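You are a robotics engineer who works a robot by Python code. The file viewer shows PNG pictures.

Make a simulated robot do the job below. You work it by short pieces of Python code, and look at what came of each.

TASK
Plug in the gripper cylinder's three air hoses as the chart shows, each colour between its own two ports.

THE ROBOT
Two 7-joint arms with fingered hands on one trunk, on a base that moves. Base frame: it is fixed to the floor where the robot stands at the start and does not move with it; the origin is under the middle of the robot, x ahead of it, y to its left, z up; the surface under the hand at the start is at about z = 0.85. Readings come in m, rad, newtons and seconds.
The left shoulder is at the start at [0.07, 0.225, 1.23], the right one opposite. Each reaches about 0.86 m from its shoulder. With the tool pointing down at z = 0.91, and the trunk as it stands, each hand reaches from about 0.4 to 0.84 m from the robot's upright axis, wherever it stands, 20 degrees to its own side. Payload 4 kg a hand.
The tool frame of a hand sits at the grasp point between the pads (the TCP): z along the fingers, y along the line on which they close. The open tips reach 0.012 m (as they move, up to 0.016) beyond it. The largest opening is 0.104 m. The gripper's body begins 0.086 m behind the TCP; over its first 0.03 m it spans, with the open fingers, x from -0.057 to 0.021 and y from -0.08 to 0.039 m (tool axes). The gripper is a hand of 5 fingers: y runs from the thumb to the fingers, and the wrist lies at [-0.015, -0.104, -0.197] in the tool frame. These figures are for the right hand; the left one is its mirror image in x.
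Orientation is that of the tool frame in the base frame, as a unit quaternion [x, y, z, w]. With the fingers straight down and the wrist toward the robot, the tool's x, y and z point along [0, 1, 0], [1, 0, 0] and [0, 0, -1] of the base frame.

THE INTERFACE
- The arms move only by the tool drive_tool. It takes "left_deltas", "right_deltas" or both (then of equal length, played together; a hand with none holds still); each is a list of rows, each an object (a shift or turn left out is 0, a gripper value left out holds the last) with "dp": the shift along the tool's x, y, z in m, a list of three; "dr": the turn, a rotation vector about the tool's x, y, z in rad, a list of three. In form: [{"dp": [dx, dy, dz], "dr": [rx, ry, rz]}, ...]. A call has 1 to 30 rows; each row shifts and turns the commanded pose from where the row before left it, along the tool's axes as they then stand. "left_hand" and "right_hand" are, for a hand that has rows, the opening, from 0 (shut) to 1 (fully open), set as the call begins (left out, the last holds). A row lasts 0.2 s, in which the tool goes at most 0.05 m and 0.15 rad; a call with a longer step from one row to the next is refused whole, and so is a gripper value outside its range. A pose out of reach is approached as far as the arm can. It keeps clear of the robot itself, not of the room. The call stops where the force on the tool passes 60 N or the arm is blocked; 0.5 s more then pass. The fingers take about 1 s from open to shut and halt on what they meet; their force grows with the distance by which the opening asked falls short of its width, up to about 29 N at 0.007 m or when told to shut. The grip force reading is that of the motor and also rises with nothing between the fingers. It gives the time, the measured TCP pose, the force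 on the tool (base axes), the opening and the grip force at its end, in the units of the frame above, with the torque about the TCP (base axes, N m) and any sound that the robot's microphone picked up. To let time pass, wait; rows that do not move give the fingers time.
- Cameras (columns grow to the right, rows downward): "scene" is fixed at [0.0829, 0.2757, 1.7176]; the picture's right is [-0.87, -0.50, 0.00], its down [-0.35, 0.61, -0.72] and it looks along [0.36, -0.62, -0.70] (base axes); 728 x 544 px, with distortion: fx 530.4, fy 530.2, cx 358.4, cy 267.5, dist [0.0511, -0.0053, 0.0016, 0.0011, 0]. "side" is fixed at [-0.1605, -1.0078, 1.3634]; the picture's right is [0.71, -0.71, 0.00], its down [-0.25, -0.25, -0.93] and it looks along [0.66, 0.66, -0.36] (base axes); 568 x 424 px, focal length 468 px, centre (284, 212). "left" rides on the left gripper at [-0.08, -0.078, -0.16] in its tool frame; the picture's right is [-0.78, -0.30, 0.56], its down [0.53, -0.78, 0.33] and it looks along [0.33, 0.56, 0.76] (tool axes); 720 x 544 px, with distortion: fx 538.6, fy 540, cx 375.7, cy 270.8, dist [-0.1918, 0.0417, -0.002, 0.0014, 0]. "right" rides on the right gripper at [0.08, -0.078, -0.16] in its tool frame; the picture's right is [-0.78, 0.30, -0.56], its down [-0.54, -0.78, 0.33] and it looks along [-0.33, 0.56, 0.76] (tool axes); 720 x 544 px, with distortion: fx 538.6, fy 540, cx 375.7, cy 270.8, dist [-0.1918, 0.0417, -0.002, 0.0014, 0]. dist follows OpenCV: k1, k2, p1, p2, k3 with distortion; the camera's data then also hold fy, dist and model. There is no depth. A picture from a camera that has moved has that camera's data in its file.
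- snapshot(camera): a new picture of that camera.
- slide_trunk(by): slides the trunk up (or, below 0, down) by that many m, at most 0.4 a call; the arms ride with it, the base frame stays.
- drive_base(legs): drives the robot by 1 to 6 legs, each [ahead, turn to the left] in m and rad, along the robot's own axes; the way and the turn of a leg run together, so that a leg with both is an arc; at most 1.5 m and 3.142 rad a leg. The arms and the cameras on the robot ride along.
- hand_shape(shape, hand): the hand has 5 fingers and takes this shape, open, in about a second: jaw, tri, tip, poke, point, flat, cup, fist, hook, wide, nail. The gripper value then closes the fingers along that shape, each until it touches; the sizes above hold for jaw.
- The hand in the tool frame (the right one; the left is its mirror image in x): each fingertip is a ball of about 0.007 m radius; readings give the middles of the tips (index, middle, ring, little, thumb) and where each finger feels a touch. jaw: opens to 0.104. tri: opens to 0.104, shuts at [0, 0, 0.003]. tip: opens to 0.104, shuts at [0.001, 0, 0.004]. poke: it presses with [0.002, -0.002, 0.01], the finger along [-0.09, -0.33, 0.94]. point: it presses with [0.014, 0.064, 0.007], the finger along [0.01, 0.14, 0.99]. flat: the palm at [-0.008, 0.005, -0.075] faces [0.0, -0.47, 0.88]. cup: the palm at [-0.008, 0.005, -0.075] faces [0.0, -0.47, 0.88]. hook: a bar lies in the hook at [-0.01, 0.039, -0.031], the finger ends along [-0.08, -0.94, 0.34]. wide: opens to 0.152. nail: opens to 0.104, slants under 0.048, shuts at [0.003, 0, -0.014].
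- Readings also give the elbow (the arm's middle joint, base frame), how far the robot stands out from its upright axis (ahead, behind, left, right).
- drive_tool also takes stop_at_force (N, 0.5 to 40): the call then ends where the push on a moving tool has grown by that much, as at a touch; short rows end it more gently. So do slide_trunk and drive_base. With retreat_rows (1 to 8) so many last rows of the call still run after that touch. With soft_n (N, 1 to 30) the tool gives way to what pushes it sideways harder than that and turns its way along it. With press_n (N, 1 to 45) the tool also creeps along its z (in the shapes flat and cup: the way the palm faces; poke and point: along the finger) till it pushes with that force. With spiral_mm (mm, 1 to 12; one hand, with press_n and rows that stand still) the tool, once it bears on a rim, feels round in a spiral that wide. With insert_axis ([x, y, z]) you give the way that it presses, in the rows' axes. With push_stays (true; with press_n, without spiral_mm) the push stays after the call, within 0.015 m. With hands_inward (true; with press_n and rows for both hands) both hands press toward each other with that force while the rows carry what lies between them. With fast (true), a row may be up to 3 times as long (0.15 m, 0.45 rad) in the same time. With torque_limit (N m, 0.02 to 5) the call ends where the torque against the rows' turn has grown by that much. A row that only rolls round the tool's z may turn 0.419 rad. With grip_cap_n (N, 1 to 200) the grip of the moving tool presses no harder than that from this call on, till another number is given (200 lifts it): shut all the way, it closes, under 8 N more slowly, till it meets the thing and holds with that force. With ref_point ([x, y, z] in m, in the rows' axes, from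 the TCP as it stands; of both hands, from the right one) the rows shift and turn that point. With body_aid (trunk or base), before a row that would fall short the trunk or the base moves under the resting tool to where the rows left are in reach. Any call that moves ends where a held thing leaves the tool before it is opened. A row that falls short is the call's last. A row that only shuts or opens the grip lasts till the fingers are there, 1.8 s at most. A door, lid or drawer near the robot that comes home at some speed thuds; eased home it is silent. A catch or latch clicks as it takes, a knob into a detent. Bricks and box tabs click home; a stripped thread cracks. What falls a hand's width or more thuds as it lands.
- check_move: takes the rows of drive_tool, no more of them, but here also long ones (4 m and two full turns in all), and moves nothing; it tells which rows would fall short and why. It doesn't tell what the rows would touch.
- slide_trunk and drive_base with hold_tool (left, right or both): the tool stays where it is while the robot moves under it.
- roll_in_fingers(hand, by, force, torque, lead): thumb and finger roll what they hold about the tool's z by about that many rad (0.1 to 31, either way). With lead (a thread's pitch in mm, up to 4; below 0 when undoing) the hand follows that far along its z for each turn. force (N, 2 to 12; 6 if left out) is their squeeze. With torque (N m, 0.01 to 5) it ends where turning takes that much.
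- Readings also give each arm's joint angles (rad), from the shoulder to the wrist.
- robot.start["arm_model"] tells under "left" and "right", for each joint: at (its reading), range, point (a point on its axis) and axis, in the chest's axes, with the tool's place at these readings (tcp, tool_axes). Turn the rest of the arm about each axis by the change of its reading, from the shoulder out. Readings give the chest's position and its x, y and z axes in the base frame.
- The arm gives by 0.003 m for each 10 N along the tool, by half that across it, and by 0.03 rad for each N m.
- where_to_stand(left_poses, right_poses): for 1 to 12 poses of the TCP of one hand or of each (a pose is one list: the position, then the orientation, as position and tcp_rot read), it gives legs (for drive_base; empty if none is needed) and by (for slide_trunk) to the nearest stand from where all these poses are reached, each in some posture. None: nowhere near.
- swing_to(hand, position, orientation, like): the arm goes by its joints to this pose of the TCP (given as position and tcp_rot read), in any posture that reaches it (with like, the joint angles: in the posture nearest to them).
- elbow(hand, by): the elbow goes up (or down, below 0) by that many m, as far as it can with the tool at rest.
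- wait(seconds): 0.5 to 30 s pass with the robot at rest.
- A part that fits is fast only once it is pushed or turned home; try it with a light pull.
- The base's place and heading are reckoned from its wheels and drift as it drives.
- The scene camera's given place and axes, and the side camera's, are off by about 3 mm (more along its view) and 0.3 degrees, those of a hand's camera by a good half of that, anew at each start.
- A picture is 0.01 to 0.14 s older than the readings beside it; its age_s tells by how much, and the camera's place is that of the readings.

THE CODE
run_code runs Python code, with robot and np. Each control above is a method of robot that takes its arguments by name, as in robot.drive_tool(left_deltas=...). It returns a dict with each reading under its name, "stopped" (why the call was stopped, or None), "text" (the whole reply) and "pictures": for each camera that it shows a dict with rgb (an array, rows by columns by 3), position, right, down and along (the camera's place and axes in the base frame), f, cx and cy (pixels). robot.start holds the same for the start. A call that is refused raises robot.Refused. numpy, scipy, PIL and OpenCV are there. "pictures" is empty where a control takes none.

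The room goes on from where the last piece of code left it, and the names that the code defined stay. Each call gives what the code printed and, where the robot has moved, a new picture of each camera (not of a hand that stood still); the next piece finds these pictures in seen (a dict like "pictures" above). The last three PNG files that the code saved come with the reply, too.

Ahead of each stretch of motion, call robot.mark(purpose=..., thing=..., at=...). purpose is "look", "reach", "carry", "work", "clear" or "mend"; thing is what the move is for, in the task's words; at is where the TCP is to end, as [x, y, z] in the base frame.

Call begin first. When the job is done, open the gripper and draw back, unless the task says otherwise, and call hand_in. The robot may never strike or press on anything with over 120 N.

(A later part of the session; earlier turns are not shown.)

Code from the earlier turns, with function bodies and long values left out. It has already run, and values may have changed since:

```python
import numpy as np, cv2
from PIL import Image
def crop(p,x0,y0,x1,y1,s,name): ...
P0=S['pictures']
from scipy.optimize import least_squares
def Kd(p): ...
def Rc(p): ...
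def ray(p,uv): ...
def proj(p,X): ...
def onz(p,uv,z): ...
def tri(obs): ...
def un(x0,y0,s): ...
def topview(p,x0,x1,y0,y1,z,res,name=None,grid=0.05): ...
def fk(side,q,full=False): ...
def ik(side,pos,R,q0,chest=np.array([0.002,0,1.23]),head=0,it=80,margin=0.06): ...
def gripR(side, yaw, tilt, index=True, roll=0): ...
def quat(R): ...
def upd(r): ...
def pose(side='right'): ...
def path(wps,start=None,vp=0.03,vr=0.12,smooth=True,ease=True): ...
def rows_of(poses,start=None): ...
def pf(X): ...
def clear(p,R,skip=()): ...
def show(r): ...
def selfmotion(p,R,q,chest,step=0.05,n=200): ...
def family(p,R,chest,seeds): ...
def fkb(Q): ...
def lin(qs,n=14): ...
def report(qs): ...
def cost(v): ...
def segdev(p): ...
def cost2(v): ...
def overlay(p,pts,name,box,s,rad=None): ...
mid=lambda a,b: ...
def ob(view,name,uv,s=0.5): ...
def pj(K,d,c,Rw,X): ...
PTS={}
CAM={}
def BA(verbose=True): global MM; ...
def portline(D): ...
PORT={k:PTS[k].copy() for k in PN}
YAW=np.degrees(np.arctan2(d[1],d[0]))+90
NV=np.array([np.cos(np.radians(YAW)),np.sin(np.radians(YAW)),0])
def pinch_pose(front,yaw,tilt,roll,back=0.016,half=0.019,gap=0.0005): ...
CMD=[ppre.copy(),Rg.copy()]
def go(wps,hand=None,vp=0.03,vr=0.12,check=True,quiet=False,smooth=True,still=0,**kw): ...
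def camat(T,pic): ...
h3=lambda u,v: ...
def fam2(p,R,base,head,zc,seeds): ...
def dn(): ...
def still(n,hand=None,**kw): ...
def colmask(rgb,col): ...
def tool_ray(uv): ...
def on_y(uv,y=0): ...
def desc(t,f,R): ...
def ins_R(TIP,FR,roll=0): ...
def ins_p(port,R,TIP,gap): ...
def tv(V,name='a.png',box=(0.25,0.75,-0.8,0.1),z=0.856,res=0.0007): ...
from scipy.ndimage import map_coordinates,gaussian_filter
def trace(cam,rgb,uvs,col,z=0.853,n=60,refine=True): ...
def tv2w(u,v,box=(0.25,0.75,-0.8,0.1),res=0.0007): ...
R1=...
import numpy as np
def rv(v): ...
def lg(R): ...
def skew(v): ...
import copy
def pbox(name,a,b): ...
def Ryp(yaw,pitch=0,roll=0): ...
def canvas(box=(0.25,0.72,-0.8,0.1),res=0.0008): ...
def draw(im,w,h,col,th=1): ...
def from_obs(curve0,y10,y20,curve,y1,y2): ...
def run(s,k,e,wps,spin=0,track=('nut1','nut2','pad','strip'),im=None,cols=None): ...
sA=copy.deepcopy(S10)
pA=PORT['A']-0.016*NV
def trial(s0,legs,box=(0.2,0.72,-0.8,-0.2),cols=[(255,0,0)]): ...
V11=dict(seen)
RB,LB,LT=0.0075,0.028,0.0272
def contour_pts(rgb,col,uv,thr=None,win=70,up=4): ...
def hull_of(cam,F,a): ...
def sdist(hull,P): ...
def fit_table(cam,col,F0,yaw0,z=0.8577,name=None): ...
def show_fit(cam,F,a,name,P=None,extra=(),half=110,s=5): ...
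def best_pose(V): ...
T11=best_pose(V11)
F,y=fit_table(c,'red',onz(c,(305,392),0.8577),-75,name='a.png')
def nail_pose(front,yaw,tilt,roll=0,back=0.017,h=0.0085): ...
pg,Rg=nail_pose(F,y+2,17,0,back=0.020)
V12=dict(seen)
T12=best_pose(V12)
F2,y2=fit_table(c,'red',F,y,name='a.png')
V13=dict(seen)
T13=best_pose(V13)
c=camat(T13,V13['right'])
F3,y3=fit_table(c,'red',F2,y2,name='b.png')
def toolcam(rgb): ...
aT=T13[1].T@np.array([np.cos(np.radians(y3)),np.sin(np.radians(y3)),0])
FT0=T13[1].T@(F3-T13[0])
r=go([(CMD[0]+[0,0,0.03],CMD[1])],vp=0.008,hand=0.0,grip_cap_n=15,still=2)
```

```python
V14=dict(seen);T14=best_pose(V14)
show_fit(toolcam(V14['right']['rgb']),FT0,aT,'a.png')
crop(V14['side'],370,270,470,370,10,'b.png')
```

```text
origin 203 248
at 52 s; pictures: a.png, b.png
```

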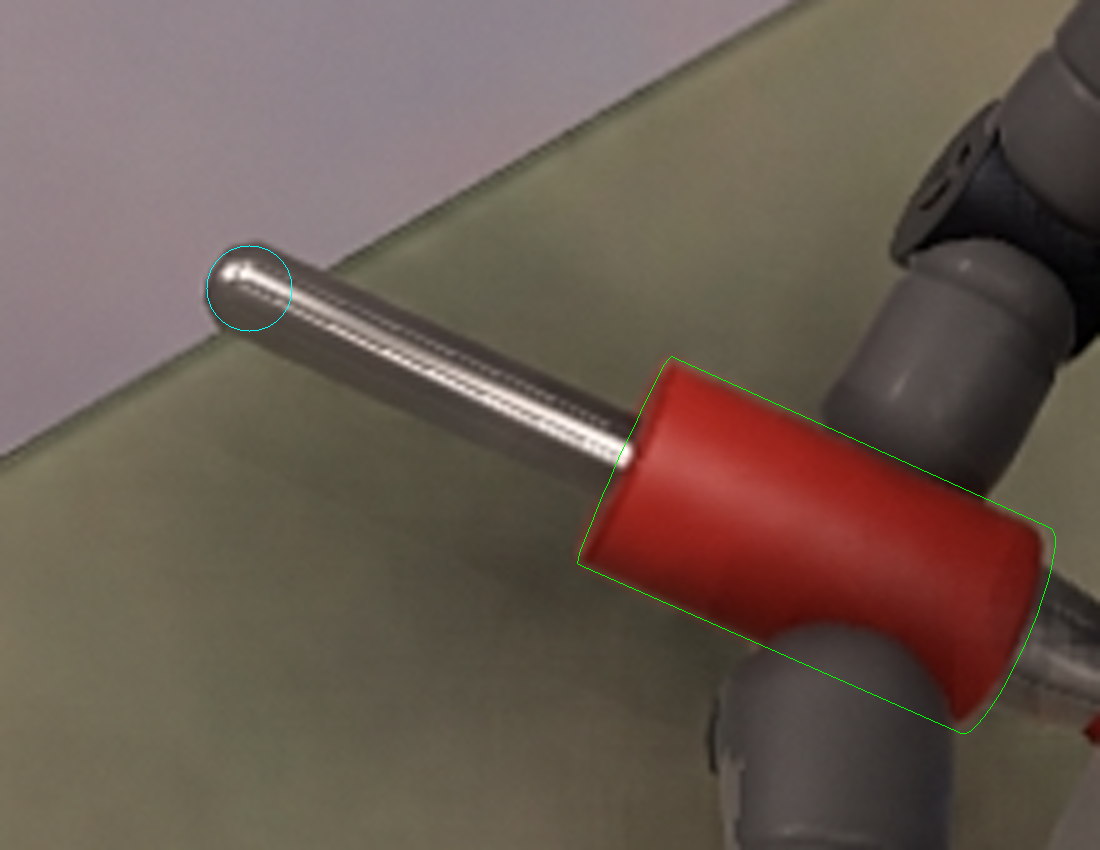

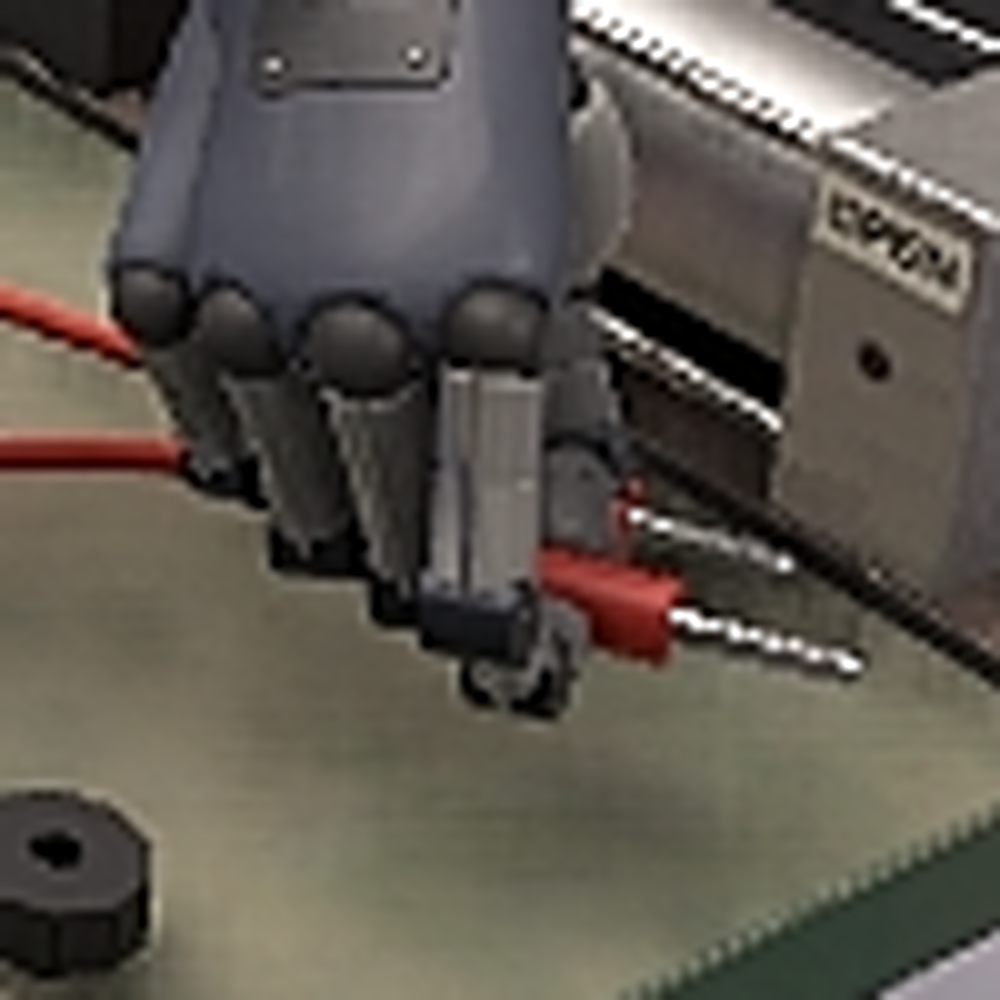

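```python
s0=copy.deepcopy(sA);s0.move(0,1,np.array([0.4905,-0.7065,0.8575]),Ryp(-72));s0.move(0,1,np.array([0.4905,-0.7065,0.887]),Ryp(-72))
ims=[];SS=[]
for wps in [[([0.49,-0.70,0.98],-55,-10),([0.50,-0.64,1.02],-15,-15),([0.54,-0.52,0.98],0,-10),(pA-0.05*NV,-13),(pA-0.035*NV,-13)],
            [([0.49,-0.70,0.96],-55,0),([0.52,-0.62,0.99],-15,0),([0.56,-0.52,0.95],5,0),(pA-0.05*NV,-8),(pA-0.035*NV,-13)],
            [([0.49,-0.70,1.0],-55,-10),([0.50,-0.62,1.08],-15,-15),([0.54,-0.50,1.06],-5,-15),(pA-0.05*NV+[0,0,0.03],-10,-5),(pA-0.035*NV,-13)],
            [([0.50,-0.69,0.94],-60,0),([0.55,-0.58,0.96],-30,0),([0.58,-0.50,0.93],-13,0),(pA-0.035*NV,-13)]]:
    SS.append(trial(s0,[(0,1,wps,1)]))
Image.fromarray(np.vstack([np.hstack(ims[:2]),np.hstack(ims[2:])])).save('a.png')
```

```text
{'nut1': (0, np.float64(0.02)), 'nut2': (0, np.float64(0.076)), 'pad': (0, np.float64(0.006)), 'strip': (0, np.float64(0.258))} F,M [0.574 0.061]
   plug 0 [ 0.517 -0.634  0.856] yaw -46 pitch 2 n,l [-0.075 -0.329]
   plug 1 [ 0.584 -0.455  0.9  ] yaw -13 pitch 0 n,l [-0.051 -0.14 ]
   {'nut1': (0, np.float64(0.009)), 'nut2': (0, np.float64(0.076)), 'pad': (0, np.float64(0.006)), 'strip': (0, np.float64(0.25))} F,M [0.603 0.038]
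   plug 0 [ 0.521 -0.622  0.856] yaw -49 pitch 2 n,l [-0.074 -0.317]
   plug 1 [ 0.584 -0.455  0.9  ] yaw -13 pitch 0 n,l [-0.05 -0.14]
   {'nut1': (0, np.float64(0.02)), 'nut2': (0, np.float64(0.076)), 'pad': (np.float64(0.2), np.float64(-0.001)), 'strip': (0, np.float64(0.258))} F,M [0.654 0.065]
   plug 0 [ 0.538 -0.674  0.856] yaw -43 pitch 1 n,l [-0.045 -0.363]
   plug 1 [ 0.584 -0.455  0.901] yaw -13 pitch 0 n,l [-0.051 -0.14 ]
   {'nut1': (np.float64(0.41), np.float64(-0.002)), 'nut2': (0, np.float64(0.077)), 'pad': (0, np.float64(0.009)), 'strip': (0, np.float64(0.243))} F,M [0.757 0.038]
   plug 0 [ 0.551 -0.667  0.856] yaw -58 pitch 3 n,l [-0.034 -0.354]
   plug 1 [ 0.585 -0.455  0.901] yaw -13 pitch 0 n,l [-0.05 -0.14]
at 52 s; pictures: a.png
```

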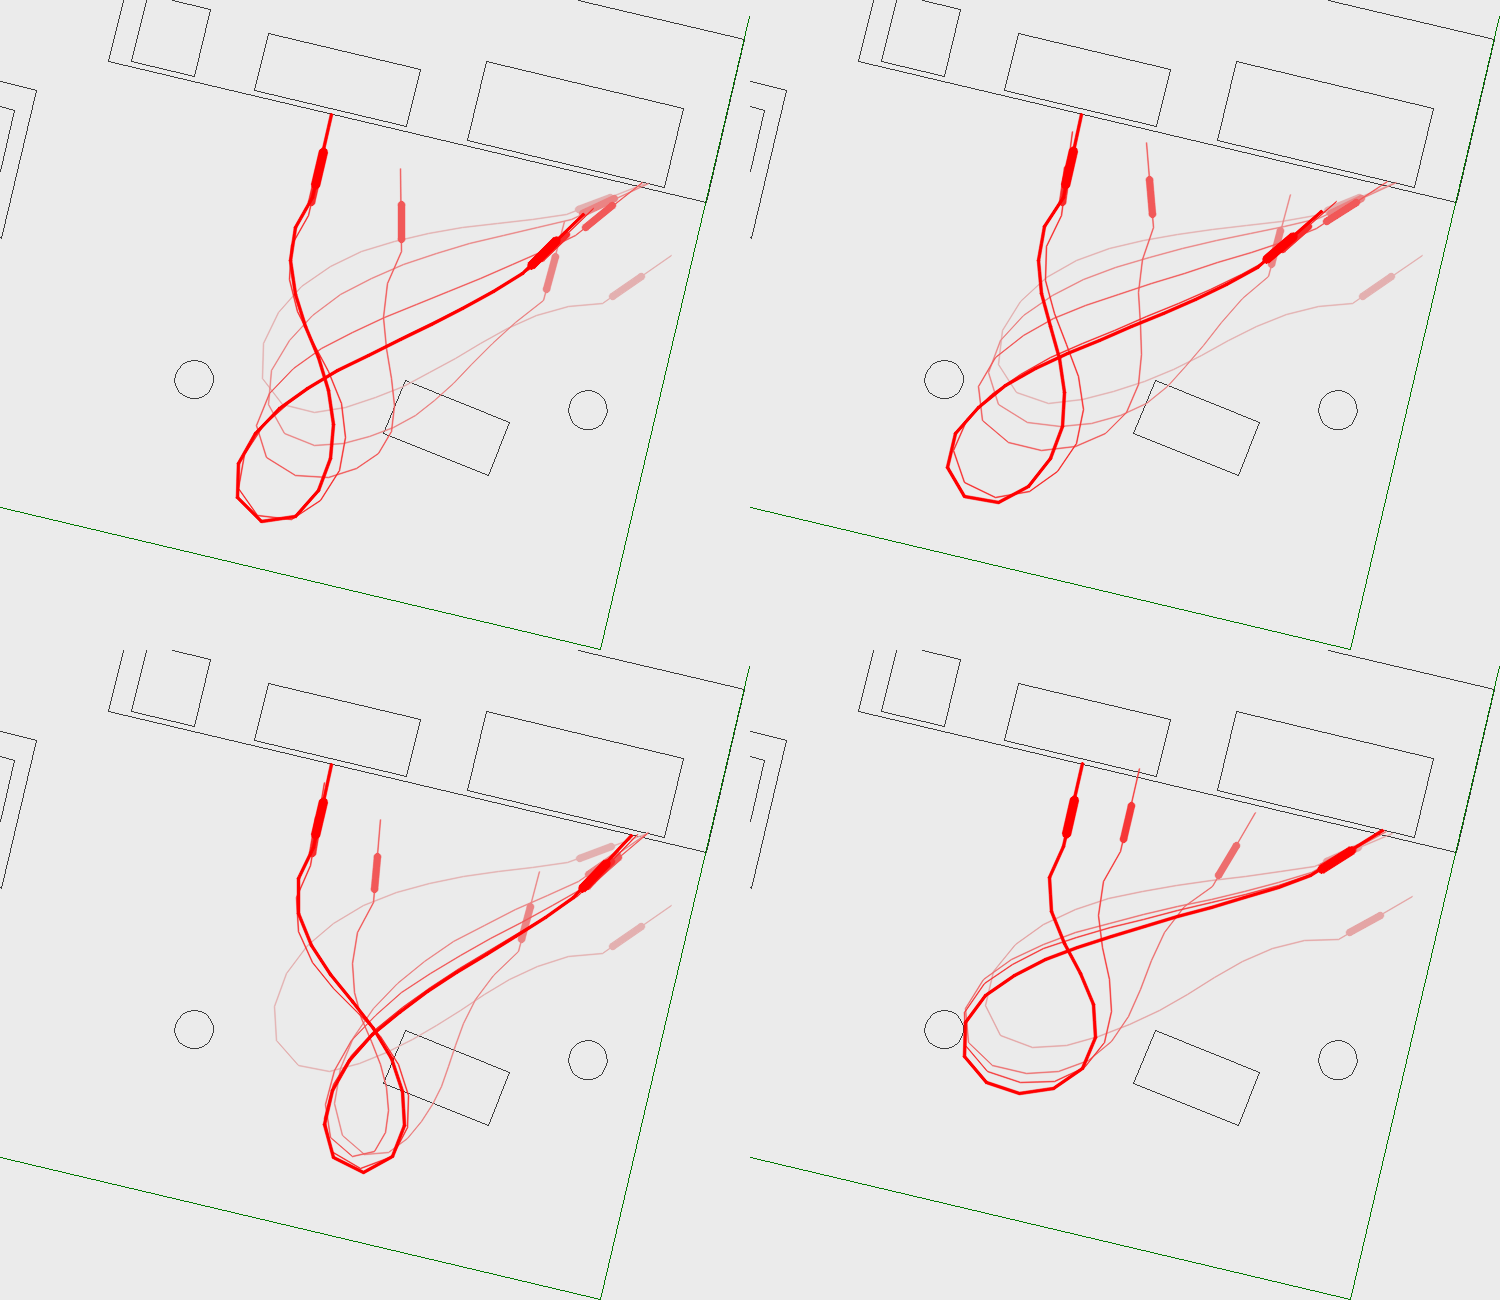

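```python
def inhand(F,a,up):
    a=a/np.linalg.norm(a);z=up-a*(up@a);z/=np.linalg.norm(z);return F.copy(),np.array([a,np.cross(z,a),z]).T
HOLD=inhand(FT0,aT,T13[1].T@np.array([0,0,1.]))
def tool_for(p,yaw,pitch=0,roll=0,ahead=0.016):
    Rp=Ryp(yaw,pitch,roll);R=Rp@HOLD[1].T;return np.array(p,float)+Rp[:,0]*ahead-R@HOLD[0],R
W=[tool_for([0.49,-0.70,0.97],-55,-7),tool_for([0.505,-0.635,1.01],-15,-10)]
r=go(W,vp=0.018,vr=0.08)
```

```text
stopped None t 55.3
  right_position [0.5009, -0.6368, 0.9952]
  right_tcp_rot [0.99, -0.126, 0.063, 0.003]
  right_contact_force [0.3, 0.0, 0.0]
  right_torque [0.0, 0.0, -0.03]
  right_opening 0.0097
  right_gripper_force 6.5
  right_joint angles [2.089, 1.257, -2.033, 1.375, -2.073, 1.724, -1.262]
  right_elbow [0.1782, -0.5317, 1.1664]
  chest position [0.0008, -0.0004, 1.1171]
  tips [0.0033, 0.0116, -0.0124] [0.0024, -0.0148, -0.0151]
  > right_touch: [[0.0043, 0.007, -0.0145], -, -, -, [0.0035, -0.0079, -0.0148]]
  > right joints allow a turn about the tool's z of: [1.047, -1.571]
  cmd [ 0.5003 -0.635   0.9952] read-cmd mm [ 0.6 -1.8 -0. ] rot [10.9  1.3 -3.3]
at 55 s; pictures: scene, right, side
```

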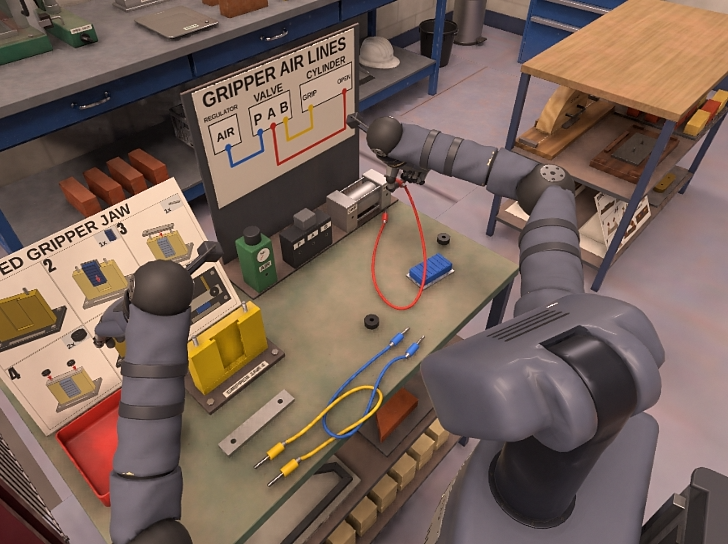

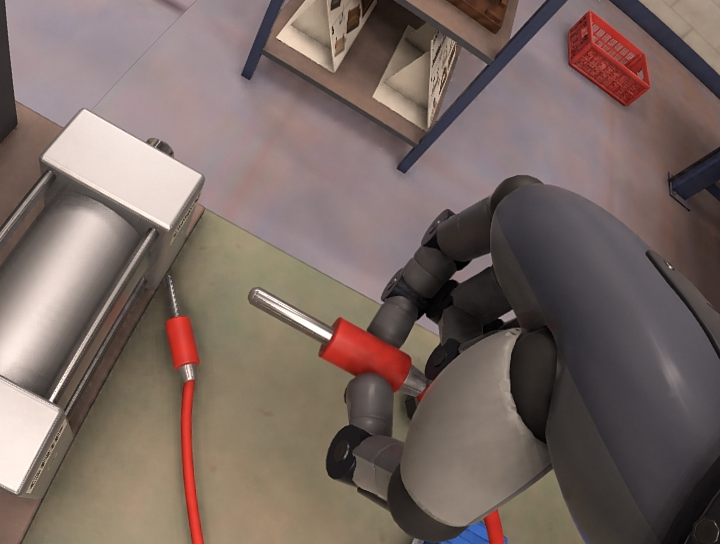

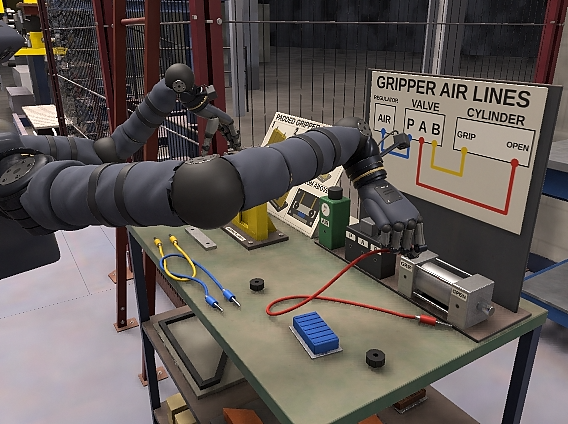

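```python
V15=dict(seen);T15=best_pose(V15);CMD[:]=[(T15[0]+CMD[0])/2,T15[1].copy()]
def ov_sim(s,V,name='a.png'):
    out=[]
    for k,box,z in [('scene',(230,140,480,500),2.5),('side',(130,170,500,400),3)]:
        x0,y0,x1,y1=box;im=cv2.resize(V[k]['rgb'][y0:y1,x0:x1],None,fx=z,fy=z,interpolation=cv2.INTER_CUBIC)
        for h in s.h:
            U=np.round((proj(CAM[k],h.geo()[0])-[x0,y0]+.5)*z).astype(np.int32);cv2.polylines(im,[U],False,(0,255,0),1,cv2.LINE_AA)
        out.append(im)
    H=max(i.shape[0] for i in out);Image.fromarray(np.hstack([np.pad(i,((0,H-i.shape[0]),(0,0),(0,0))) for i in out])).save(name)
s1=copy.deepcopy(s0);run(s1,0,1,[([0.49,-0.70,0.97],-55,-7),([0.505,-0.635,1.01],-20,-8)]);ov_sim(s1,V15)
show_fit(toolcam(V15['right']['rgb']),FT0,aT,'b.png')
ims=[]
for wps in [[([0.54,-0.52,0.98],0,-8),(pA-0.055*NV,-13),(pA-0.035*NV,-13)],[([0.525,-0.53,0.97],-5,-5),(pA-0.075*NV+[0,0,0.01],-10),(pA-0.035*NV,-13)]]:
    trial(s1,[(0,1,wps,1)])
Image.fromarray(np.hstack(ims)).save('c.png')
```

```text
{'nut1': (0, np.float64(0.02)), 'nut2': (0, np.float64(0.076)), 'pad': (0, np.float64(0.007)), 'strip': (0, np.float64(0.258))} F,M [0.535 0.051]
   plug 0 [ 0.555 -0.676  0.856] yaw -66 pitch 2 n,l [-0.028 -0.361]
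   plug 1 [ 0.505 -0.635  1.009] yaw -20 pitch -7 n,l [-0.086 -0.333]
origin 203 248
   {'nut1': (0, np.float64(0.018)), 'nut2': (0, np.float64(0.105)), 'pad': (0, np.float64(0.017)), 'strip': (0, np.float64(0.256))} F,M [0.622 0.05 ]
   plug 0 [ 0.512 -0.618  0.856] yaw -48 pitch 2 n,l [-0.083 -0.315]
   plug 1 [ 0.584 -0.455  0.9  ] yaw -13 pitch 0 n,l [-0.051 -0.14 ]
   {'nut1': (0, np.float64(0.017)), 'nut2': (0, np.float64(0.101)), 'pad': (0, np.float64(0.02)), 'strip': (0, np.float64(0.248))} F,M [0.656 0.05 ]
   plug 0 [ 0.502 -0.609  0.856] yaw -49 pitch 2 n,l [-0.095 -0.309]
   plug 1 [ 0.584 -0.455  0.9  ] yaw -13 pitch 0 n,l [-0.051 -0.14 ]
at 55 s; pictures: a.png, b.png, c.png
```

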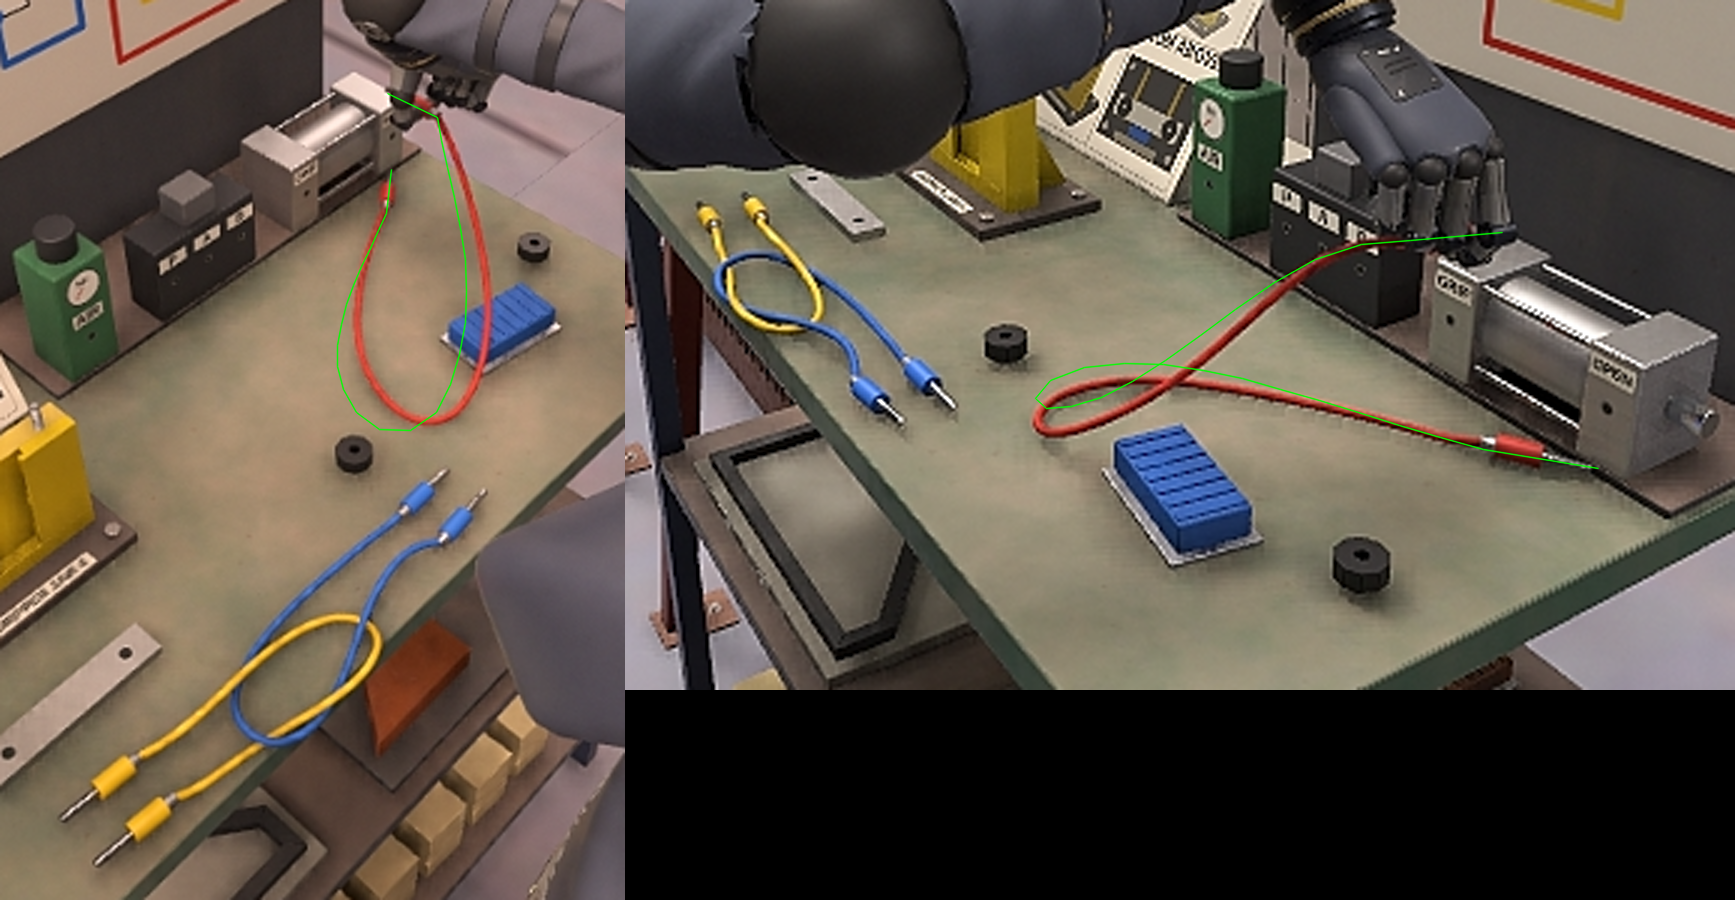

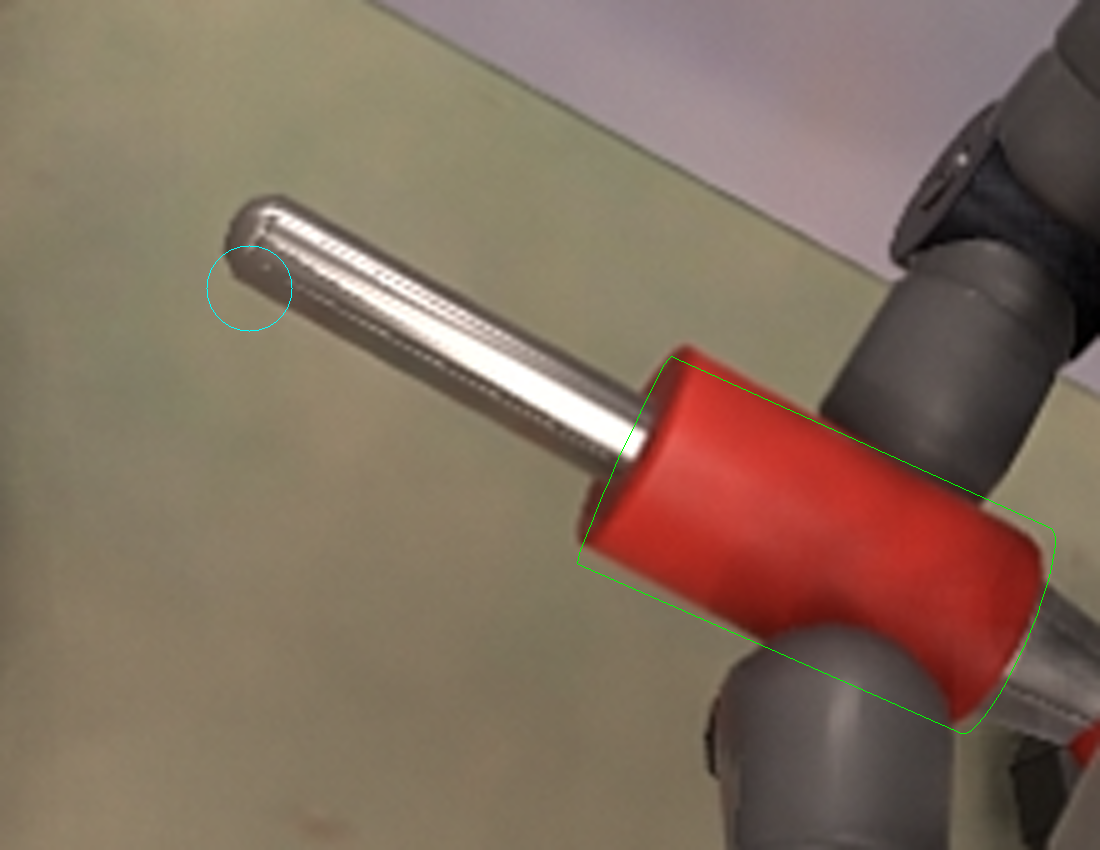

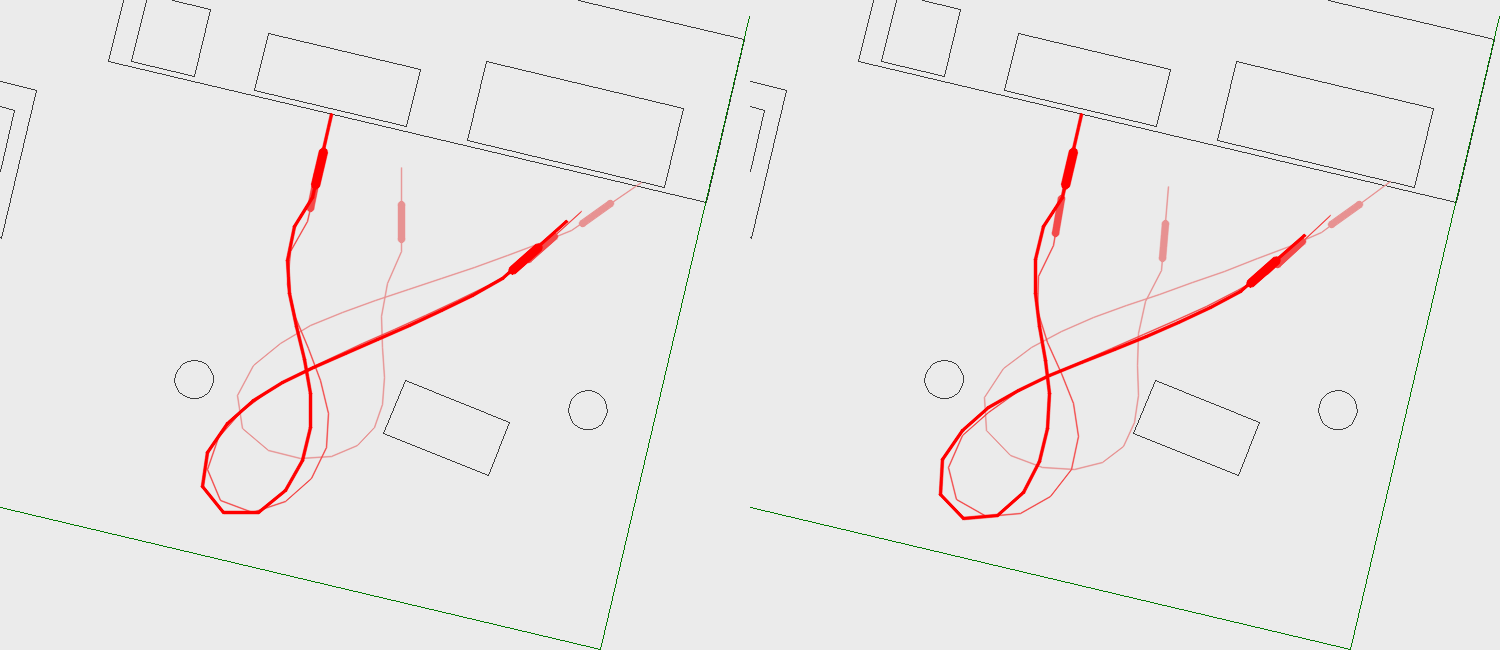

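```python
def fit_hand(rgb,col,F0,a0,tipuv,pinch,name=None,extra=None,syaw=0.04,rim=None):
    cam=toolcam(rgb);P=contour_pts(rgb,col,proj(cam,F0))[::3]
    def mk(x): a=np.array([np.cos(x[3])*np.cos(x[4]),np.sin(x[4]),np.sin(x[3])*np.cos(x[4])]);return x[:3],a
    x=np.r_[F0,np.arctan2(a0[2],a0[0]),np.arcsin(a0[1])]
    for sc_ in (4,1.5,0.6):
        Q=P[np.abs(sdist(hull_of(cam,*mk(x)),P))<3*sc_]
        def f(x):
            F,a=mk(x);d=sdist(hull_of(cam,F,a),Q);d=np.sign(d)*sc_*np.sqrt(np.log1p((d/sc_)**2))*np.sqrt(12/len(Q))/0.4
            v=pinch-F;r=[d,(proj(cam,F+a*LT)-tipuv)/0.4,(v-a*(v@a))/0.0006,[(x[4]-0.01)/syaw]]
            if extra: r.append(extra(F,a))
            if rim is not None:
                o,u=tool_ray(rim);X=o+u*((F-o)@a)/(u@a);r.append([(np.linalg.norm(X-F)-RB)*abs(u@a)/0.0002])
            return np.concatenate(r)
        o=least_squares(f,x,x_scale=[1e-3]*3+[.03]*2,diff_step=1e-3);x=o.x
    F,a=mk(x);C=np.linalg.inv(o.jac.T@o.jac)
    print('F',F,'tip',F+a*LT,'tilt %.1f yaw %.1f'%tuple(np.degrees(x[3:])),'sd',np.degrees(np.sqrt(np.diag(C)[3:])).round(1),'cost %.1f'%o.cost)
    if name: show_fit(cam,F,a,name)
    return F,a
PIN=FT0-aT*0.019
u=un(203,248,5)
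Fh,ah=fit_hand(V14['right']['rgb'],'red',FT0,aT,u(250,287),PIN)
Fh,ah=fit_hand(V15['right']['rgb'],'red',FT0,aT,u(272,241),PIN,name='a.png')
```

```text
F [ 0.0214 -0.0003 -0.0079] tip [0.047  0.0007 0.0014] tilt 20.0 yaw 2.1 sd [0.9 0.5] cost 8.4
F [ 0.0217  0.0009 -0.0084] tip [ 0.0474  0.0037 -0.    ] tilt 18.2 yaw 6.0 sd [0.8 0.4] cost 8.8
origin 204 243
at 55 s; pictures: a.png
```

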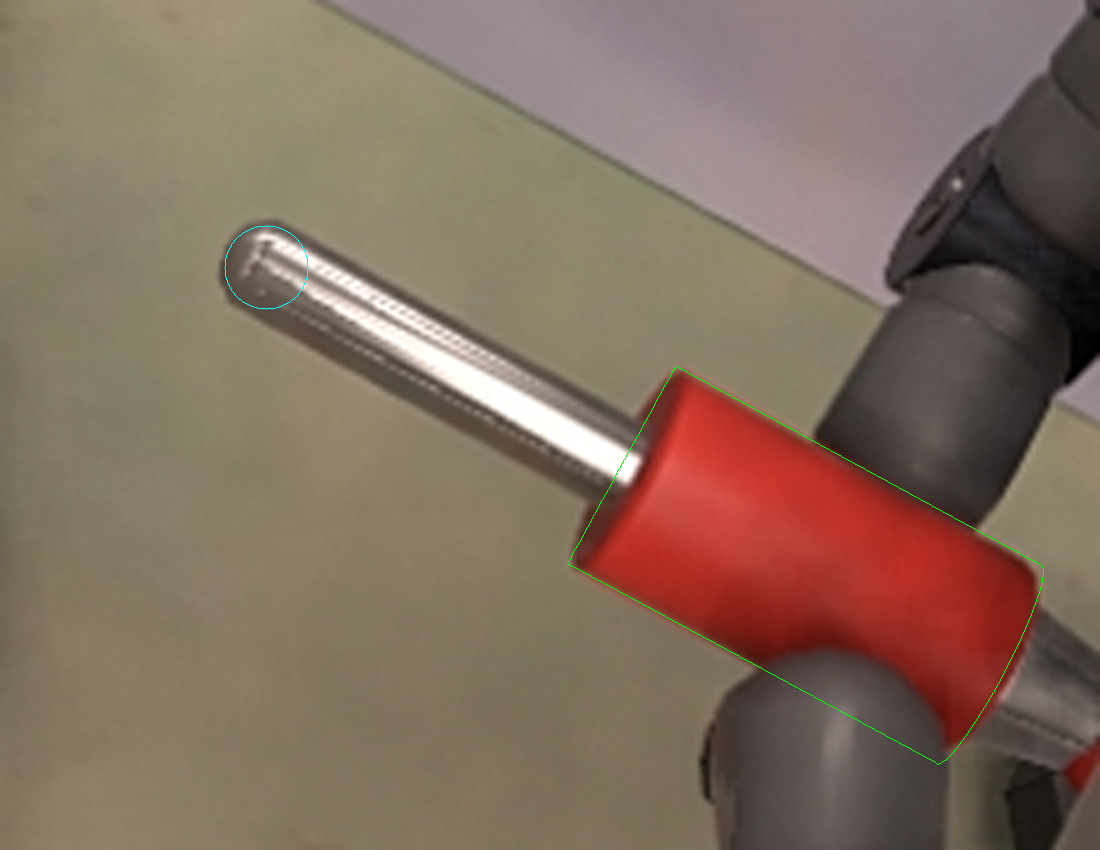

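```python
DIM=dict(rb=0.0075,rp=0.0030,lb=0.028,lt=0.0272,sf=0.0)
def edge_model(cam,F,a,D):
    c=cam['position'];v=F-c;w=-(v-a*(v@a));dist=np.linalg.norm(w);w/=dist;u=np.cross(a,w);pts=[];nrm=[];tag=[]
    for sg in (1,-1):
        for nm,r,ss in (('bs',D['rb'],np.linspace(-0.002,-0.026,13)),('ps',D['rp'],np.linspace(0.003,0.026,12))):
            k=r/dist;n=sg*u*np.sqrt(1-k*k)+w*k
            for s in ss: pts.append(F+a*s+n*r);nrm.append(n);tag.append(nm)
    T=F+a*D['lt'];vv=(T-c)/np.linalg.norm(T-c);e=a-vv*(a@vv);e/=np.linalg.norm(e);e2=np.cross(vv,e)
    for t in np.linspace(-1.1,1.1,7): n=e*np.cos(t)+e2*np.sin(t);pts.append(T+n*D['rp']);nrm.append(n);tag.append('tip')
    for t in np.linspace(-1.15,1.15,15):
        n=w*np.cos(t)+u*np.sin(t)
        pts.append(F+n*D['rb']*.97-a*D['sf']);nrm.append(a);tag.append('fr')
        pts.append(F-a*D['lb']+n*D['rb']*.97);nrm.append(-a);tag.append('rr')
    pts=np.array(pts);U=proj(cam,pts);N=proj(cam,pts+np.array(nrm)*1e-4)-U
    return U,N/np.linalg.norm(N,axis=1)[:,None],np.array(tag)
def find_edges(cam,col,U,N,tag,rng_):
    f=cam['rgb'].astype(float);s=np.arange(-rng_-2,rng_+2.01,0.125);out=[]
    ch={'red':f[...,0]-f[...,1],'blue':f[...,2]-f[...,0],'yellow':f[...,1]-f[...,2]}[col]
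    for i in range(len(U)):
        q=U[i]+s[:,None]*N[i];S_=lambda im:map_coordinates(im,[q[:,1],q[:,0]],order=1,mode='nearest')
        if tag[i] in('bs','fr','rr'): g=-np.gradient(gaussian_filter(S_(ch),4),0.125)
        else:
            g=np.sqrt(sum(np.gradient(gaussian_filter(S_(f[...,k]),4),0.125)**2 for k in range(3))/3)
            lum=S_(f.mean(2));g=g*(gaussian_filter(lum,6)<150)
        g2=g*np.exp(-0.5*(s/(rng_*.9))**2);g2[np.abs(s)>rng_]=0;j=g2.argmax()
        while 0<j<len(s)-2 and max(g[j+1],g[j-1])>g[j]: j+=1 if g[j+1]>g[j-1] else -1
        out.append((s[j],g[j] if abs(s[j])<=rng_ else 0))
    return np.array(out)
def fit_edges(cam,col,F0,a0,prior=None,D=None,name=None,verbose=True,rngs=(3,2,1.5),free=()):
    D=dict(DIM if D is None else D);e1=np.cross(a0,[0.1,0.2,1]);e1/=np.linalg.norm(e1);e2=np.cross(a0,e1)
    def mk(x):
        a=a0+e1*x[3]+e2*x[4];DD=dict(D)
        for i,k in enumerate(free): DD[k]=D[k]+x[5+i]
        return F0+x[:3],a/np.linalg.norm(a),DD
    x=np.zeros(5+len(free))
    for rg in rngs:
        U,N,tag=edge_model(cam,*mk(x));E=find_edges(cam,col,U,N,tag,rg);ok=E[:,1]>np.where(np.isin(tag,['ps','tip']),4,10);Q=U+N*E[:,:1]
        def f(x):
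            F,a,DD=mk(x);d=((edge_model(cam,F,a,DD)[0]-Q)*N).sum(1)[ok];k=0.25*rg
            d=np.sign(d)*k*np.sqrt(np.log1p((d/k)**2))/0.4
            return np.r_[d,prior(F,a) if prior else []]
        o=least_squares(f,x,x_scale=[1e-3]*3+[.03]*2+[1e-3]*len(free),jac=lambda x:np.array([(f(x+h)-f(x-h))/2e-5 for h in np.eye(len(x))*1e-5]).T);x=o.x
    F,a,DD=mk(x);U=edge_model(cam,F,a,DD)[0];d=((U-Q)*N).sum(1)
    if verbose: print('   res',{t:(round(float(np.median(d[ok&(tag==t)])),2),int((ok&(tag==t)&(np.abs(d)<.6)).sum())) for t in np.unique(tag) if (ok&(tag==t)).any()},'cost %.1f'%o.cost,{k:round(DD[k]*1e3,2) for k in free})
    if name:
        c=proj(cam,F+a*0.003).astype(int);x0,y0=max(0,c[0]-110),max(0,c[1]-80);s=5
        im=cv2.resize(cam['rgb'][y0:y0+160,x0:x0+220],None,fx=s,fy=s,interpolation=cv2.INTER_CUBIC)
        for i in range(len(U)):
            cv2.circle(im,tuple(int(k) for k in np.round((U[i]-[x0,y0]+.5)*s-.5)),2,(0,255,0),-1)
            if ok[i]: cv2.circle(im,tuple(int(k) for k in np.round((Q[i]-[x0,y0]+.5)*s-.5)),1,(255,0,255),-1)
        Image.fromarray(im).save(name);print('origin',x0,y0)
    return F,a,DD
flat=lambda F,a:[(F[2]-0.8577)/1e-4,a[2]/0.002]
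yv=lambda y:np.array([np.cos(np.radians(y)),np.sin(np.radians(y)),0])
CAL=[(camat(T11,V11['right']),F,y),(camat(T12,V12['right']),F2,y2),(camat(T13,V13['right']),F3,y3),(CAM['h3'],PTS['R1f']*[1,1,0]+[0,0,.8577],-96.9),(CAM['h7'],PTS['R1nf']*[1,1,0]+[0,0,.8577],-94),(CAM['h10'],R1['f'],-75.5)]
for i,(c,F_,y_) in enumerate(CAL):
    fit_edges(c,'red',F_,yv(y_),flat,free=('rb','rp','lb','lt'),name='a.png' if i==2 else None)
```

```text
res {np.str_('bs'): (0.0, 26), np.str_('fr'): (0.01, 15), np.str_('ps'): (0.02, 23), np.str_('rr'): (-0.0, 15), np.str_('tip'): (-0.75, 2)} cost 6.8 {'rb': np.float64(7.28), 'rp': np.float64(3.07), 'lb': np.float64(27.99), 'lt': np.float64(26.25)}
   res {np.str_('bs'): (0.0, 20), np.str_('fr'): (0.02, 15), np.str_('ps'): (0.0, 23), np.str_('rr'): (0.0, 8), np.str_('tip'): (-0.03, 4)} cost 6.5 {'rb': np.float64(7.37), 'rp': np.float64(3.12), 'lb': np.float64(28.13), 'lt': np.float64(25.98)}
   res {np.str_('bs'): (0.0, 19), np.str_('fr'): (-0.02, 14), np.str_('ps'): (0.01, 24), np.str_('rr'): (-0.0, 15), np.str_('tip'): (-0.08, 4)} cost 9.0 {'rb': np.float64(7.27), 'rp': np.float64(3.11), 'lb': np.float64(27.9), 'lt': np.float64(25.79)}
origin 207 255
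   res {np.str_('bs'): (-0.0, 25), np.str_('fr'): (0.02, 15), np.str_('ps'): (0.01, 17), np.str_('rr'): (-0.02, 15), np.str_('tip'): (-0.11, 3)} cost 13.6 {'rb': np.float64(7.33), 'rp': np.float64(2.77), 'lb': np.float64(27.93), 'lt': np.float64(26.1)}
   res {np.str_('bs'): (-0.01, 26), np.str_('fr'): (-0.01, 15), np.str_('ps'): (0.01, 20), np.str_('rr'): (0.12, 15), np.str_('tip'): (-0.02, 5)} cost 8.3 {'rb': np.float64(7.33), 'rp': np.float64(3.1), 'lb': np.float64(28.02), 'lt': np.float64(26.24)}
   res {np.str_('bs'): (-0.0, 26), np.str_('fr'): (0.02, 15), np.str_('ps'): (-0.0, 11), np.str_('rr'): (0.03, 11), np.str_('tip'): (-0.03, 2)} cost 5.5 {'rb': np.float64(7.29), 'rp': np.float64(3.05), 'lb': np.float64(28.12), 'lt': np.float64(26.26)}
at 55 s; pictures: a.png
```

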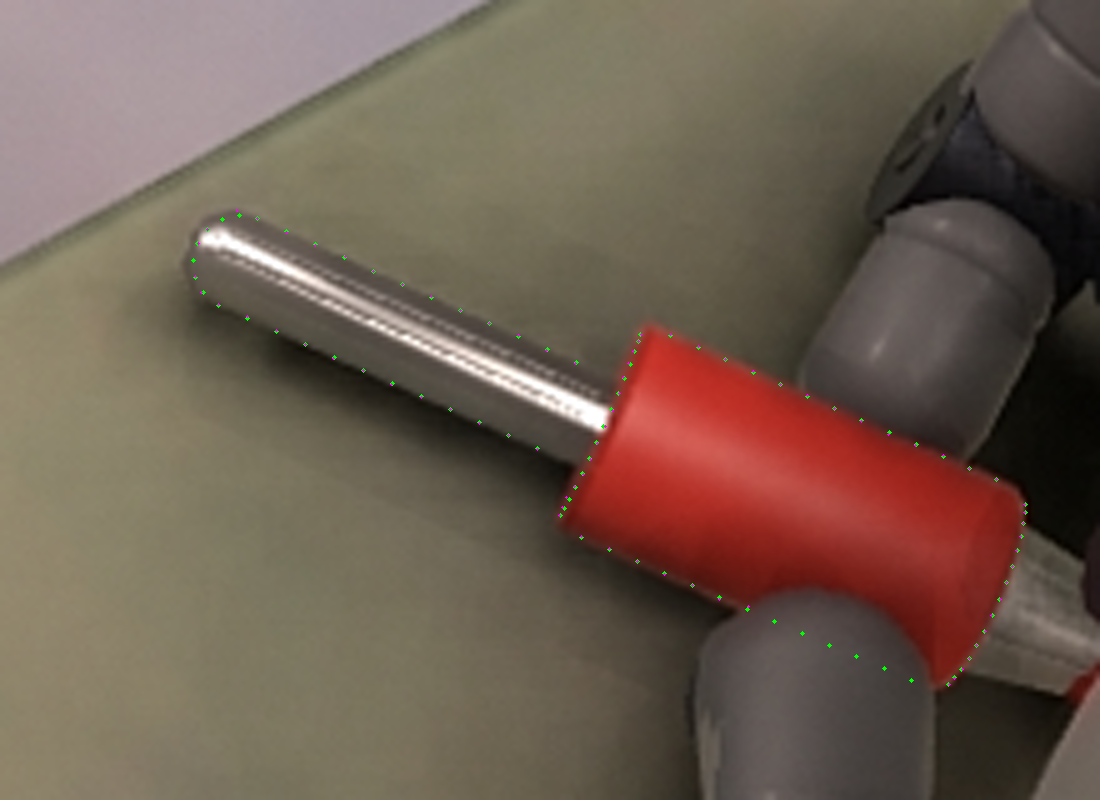

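```python
DIM.update(rb=0.00731,rp=0.0031,lb=0.028,lt=0.0269);LT=0.0269
_fe=find_edges
def find_edges(cam,col,U,N,tag,rng_):
    E=_fe(cam,col,U,N,tag,rng_);E[tag=='tip',1]=0;return E
for c,F_,y_ in CAL:
    Fq,aq,_=fit_edges(c,'red',F_,yv(y_),verbose=False);print('free: z %.4f pitch %.1f tipz %.4f'%(Fq[2],np.degrees(np.arcsin(aq[2])),(Fq+aq*LT)[2]))
def held(rgb,col,F0,a0,pin=None,name=None,s=0.001):
    pr=None if pin is None else (lambda F,a:((pin-F)-a*((pin-F)@a))/s)
    F,a,_=fit_edges(toolcam(rgb),col,F0,a0,pr,name=name,verbose=name is not None,rngs=(4,3,2,1.5))
    print('F',F,'tip',F+a*LT,'pinch',F-a*0.019,'tilt %.1f yaw %.1f'%(np.degrees(np.arctan2(a[2],a[0])),np.degrees(np.arcsin(a[1]))));return F,a
for V in (V13,V14): held(V['right']['rgb'],'red',FT0,aT);held(V['right']['rgb'],'red',FT0,aT,PIN)
held(V15['right']['rgb'],'red',Fh,ah);Fh,ah=held(V15['right']['rgb'],'red',Fh,ah,PIN,'a.png')
```

```text
free: z 0.8574 pitch 0.2 tipz 0.8575
free: z 0.8593 pitch 1.3 tipz 0.8599
free: z 0.8576 pitch 0.8 tipz 0.8580
free: z 0.8573 pitch -2.7 tipz 0.8561
free: z 0.8580 pitch -2.9 tipz 0.8566
free: z 0.8581 pitch 0.1 tipz 0.8581
F [ 0.0221 -0.001  -0.0091] tip [ 0.0479 -0.001  -0.0014] pinch [ 0.0039 -0.0009 -0.0145] tilt 16.6 yaw -0.1
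F [ 0.0222 -0.001  -0.0092] tip [ 0.048  -0.0011 -0.0016] pinch [ 0.004  -0.001  -0.0146] tilt 16.4 yaw -0.1
F [ 0.0224 -0.0013 -0.0096] tip [ 0.0484 -0.0015 -0.0027] pinch [ 0.004  -0.0011 -0.0144] tilt 14.7 yaw -0.5
F [ 0.0224 -0.0013 -0.0096] tip [ 0.0484 -0.0016 -0.0028] pinch [ 0.004  -0.0011 -0.0144] tilt 14.7 yaw -0.6
F [ 0.0221 -0.     -0.0102] tip [ 0.0487  0.0005 -0.0062] pinch [ 0.0033 -0.0004 -0.013 ] tilt 8.6 yaw 1.1
   res {np.str_('bs'): (0.03, 20), np.str_('fr'): (0.13, 14), np.str_('ps'): (0.06, 24), np.str_('rr'): (0.02, 14)} cost 8.5 {}
origin 210 251
F [ 0.0223 -0.0003 -0.0107] tip [ 0.049   0.0002 -0.0068] pinch [ 0.0036 -0.0006 -0.0134] tilt 8.3 yaw 1.1
at 55 s; pictures: a.png
```

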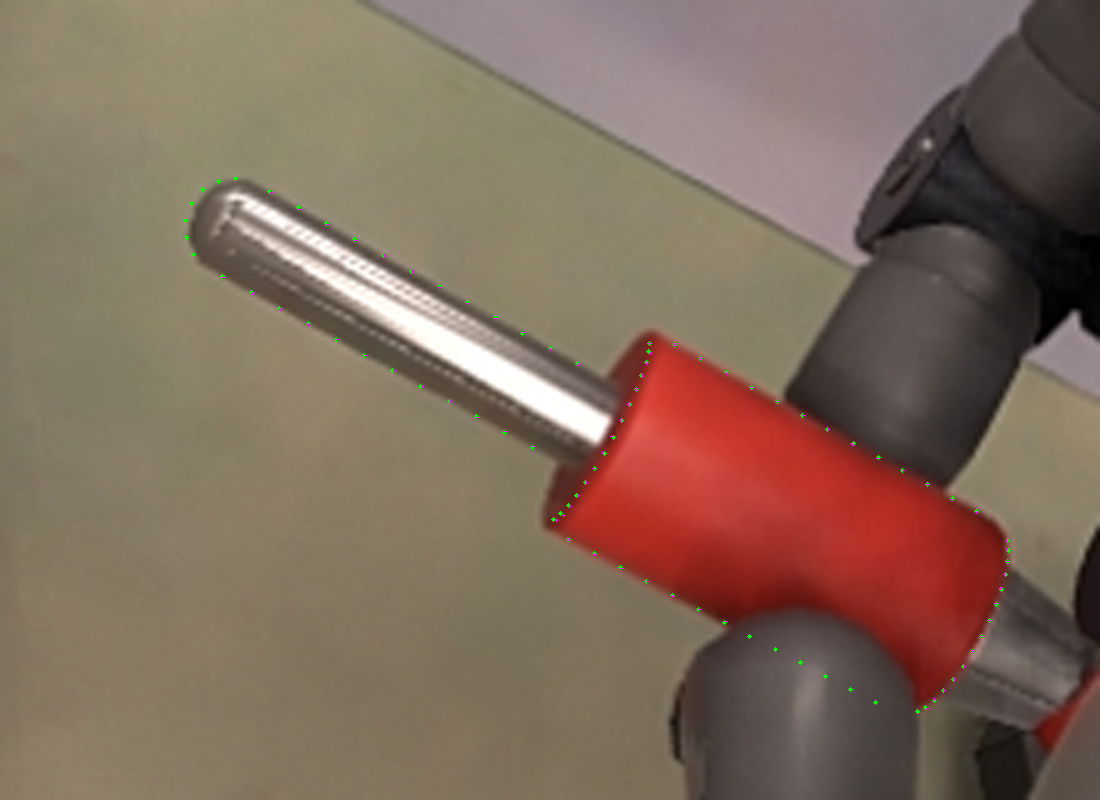

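```python
PIN=np.array([0.0038,-0.0008,-0.0139])
HOLD=inhand(Fh,ah,np.array([0,0,-1.]))
W=[tool_for([0.528,-0.53,0.975],-5,-4),tool_for(pA-0.076*NV+[0,0,0.012],-11),tool_for(pA-0.07*NV,YAW)]
r=go(W,vp=0.018,vr=0.06)
```

```text
stopped None t 59.4
  right_position [0.5458, -0.445, 0.8864]
  right_tcp_rot [0.992, -0.106, 0.074, 0.009]
  right_contact_force [-0.7, 0.3, 0.5]
  right_torque [0.01, 0.02, 0.0]
  right_opening 0.0097
  right_gripper_force 7.2
  right_joint angles [1.84, 0.967, -2.063, 1.625, -1.957, 1.702, -0.665]
  right_elbow [0.267, -0.4868, 1.1594]
  chest position [0.0007, -0.0004, 1.1171]
  tips [0.0033, 0.0116, -0.0124] [0.0024, -0.0148, -0.0151]
  > right_touch: [[0.0027, 0.0064, -0.014], -, -, -, [0.0031, -0.0082, -0.0158]]
  > right joints allow a turn about the tool's z of: [4.014, -1.92]
  cmd [ 0.5449 -0.4461  0.8873] read-cmd mm [ 0.9  1.1 -0.9] rot [-0.3 -3.9  0.2]
at 59 s; pictures: scene, right, side
```

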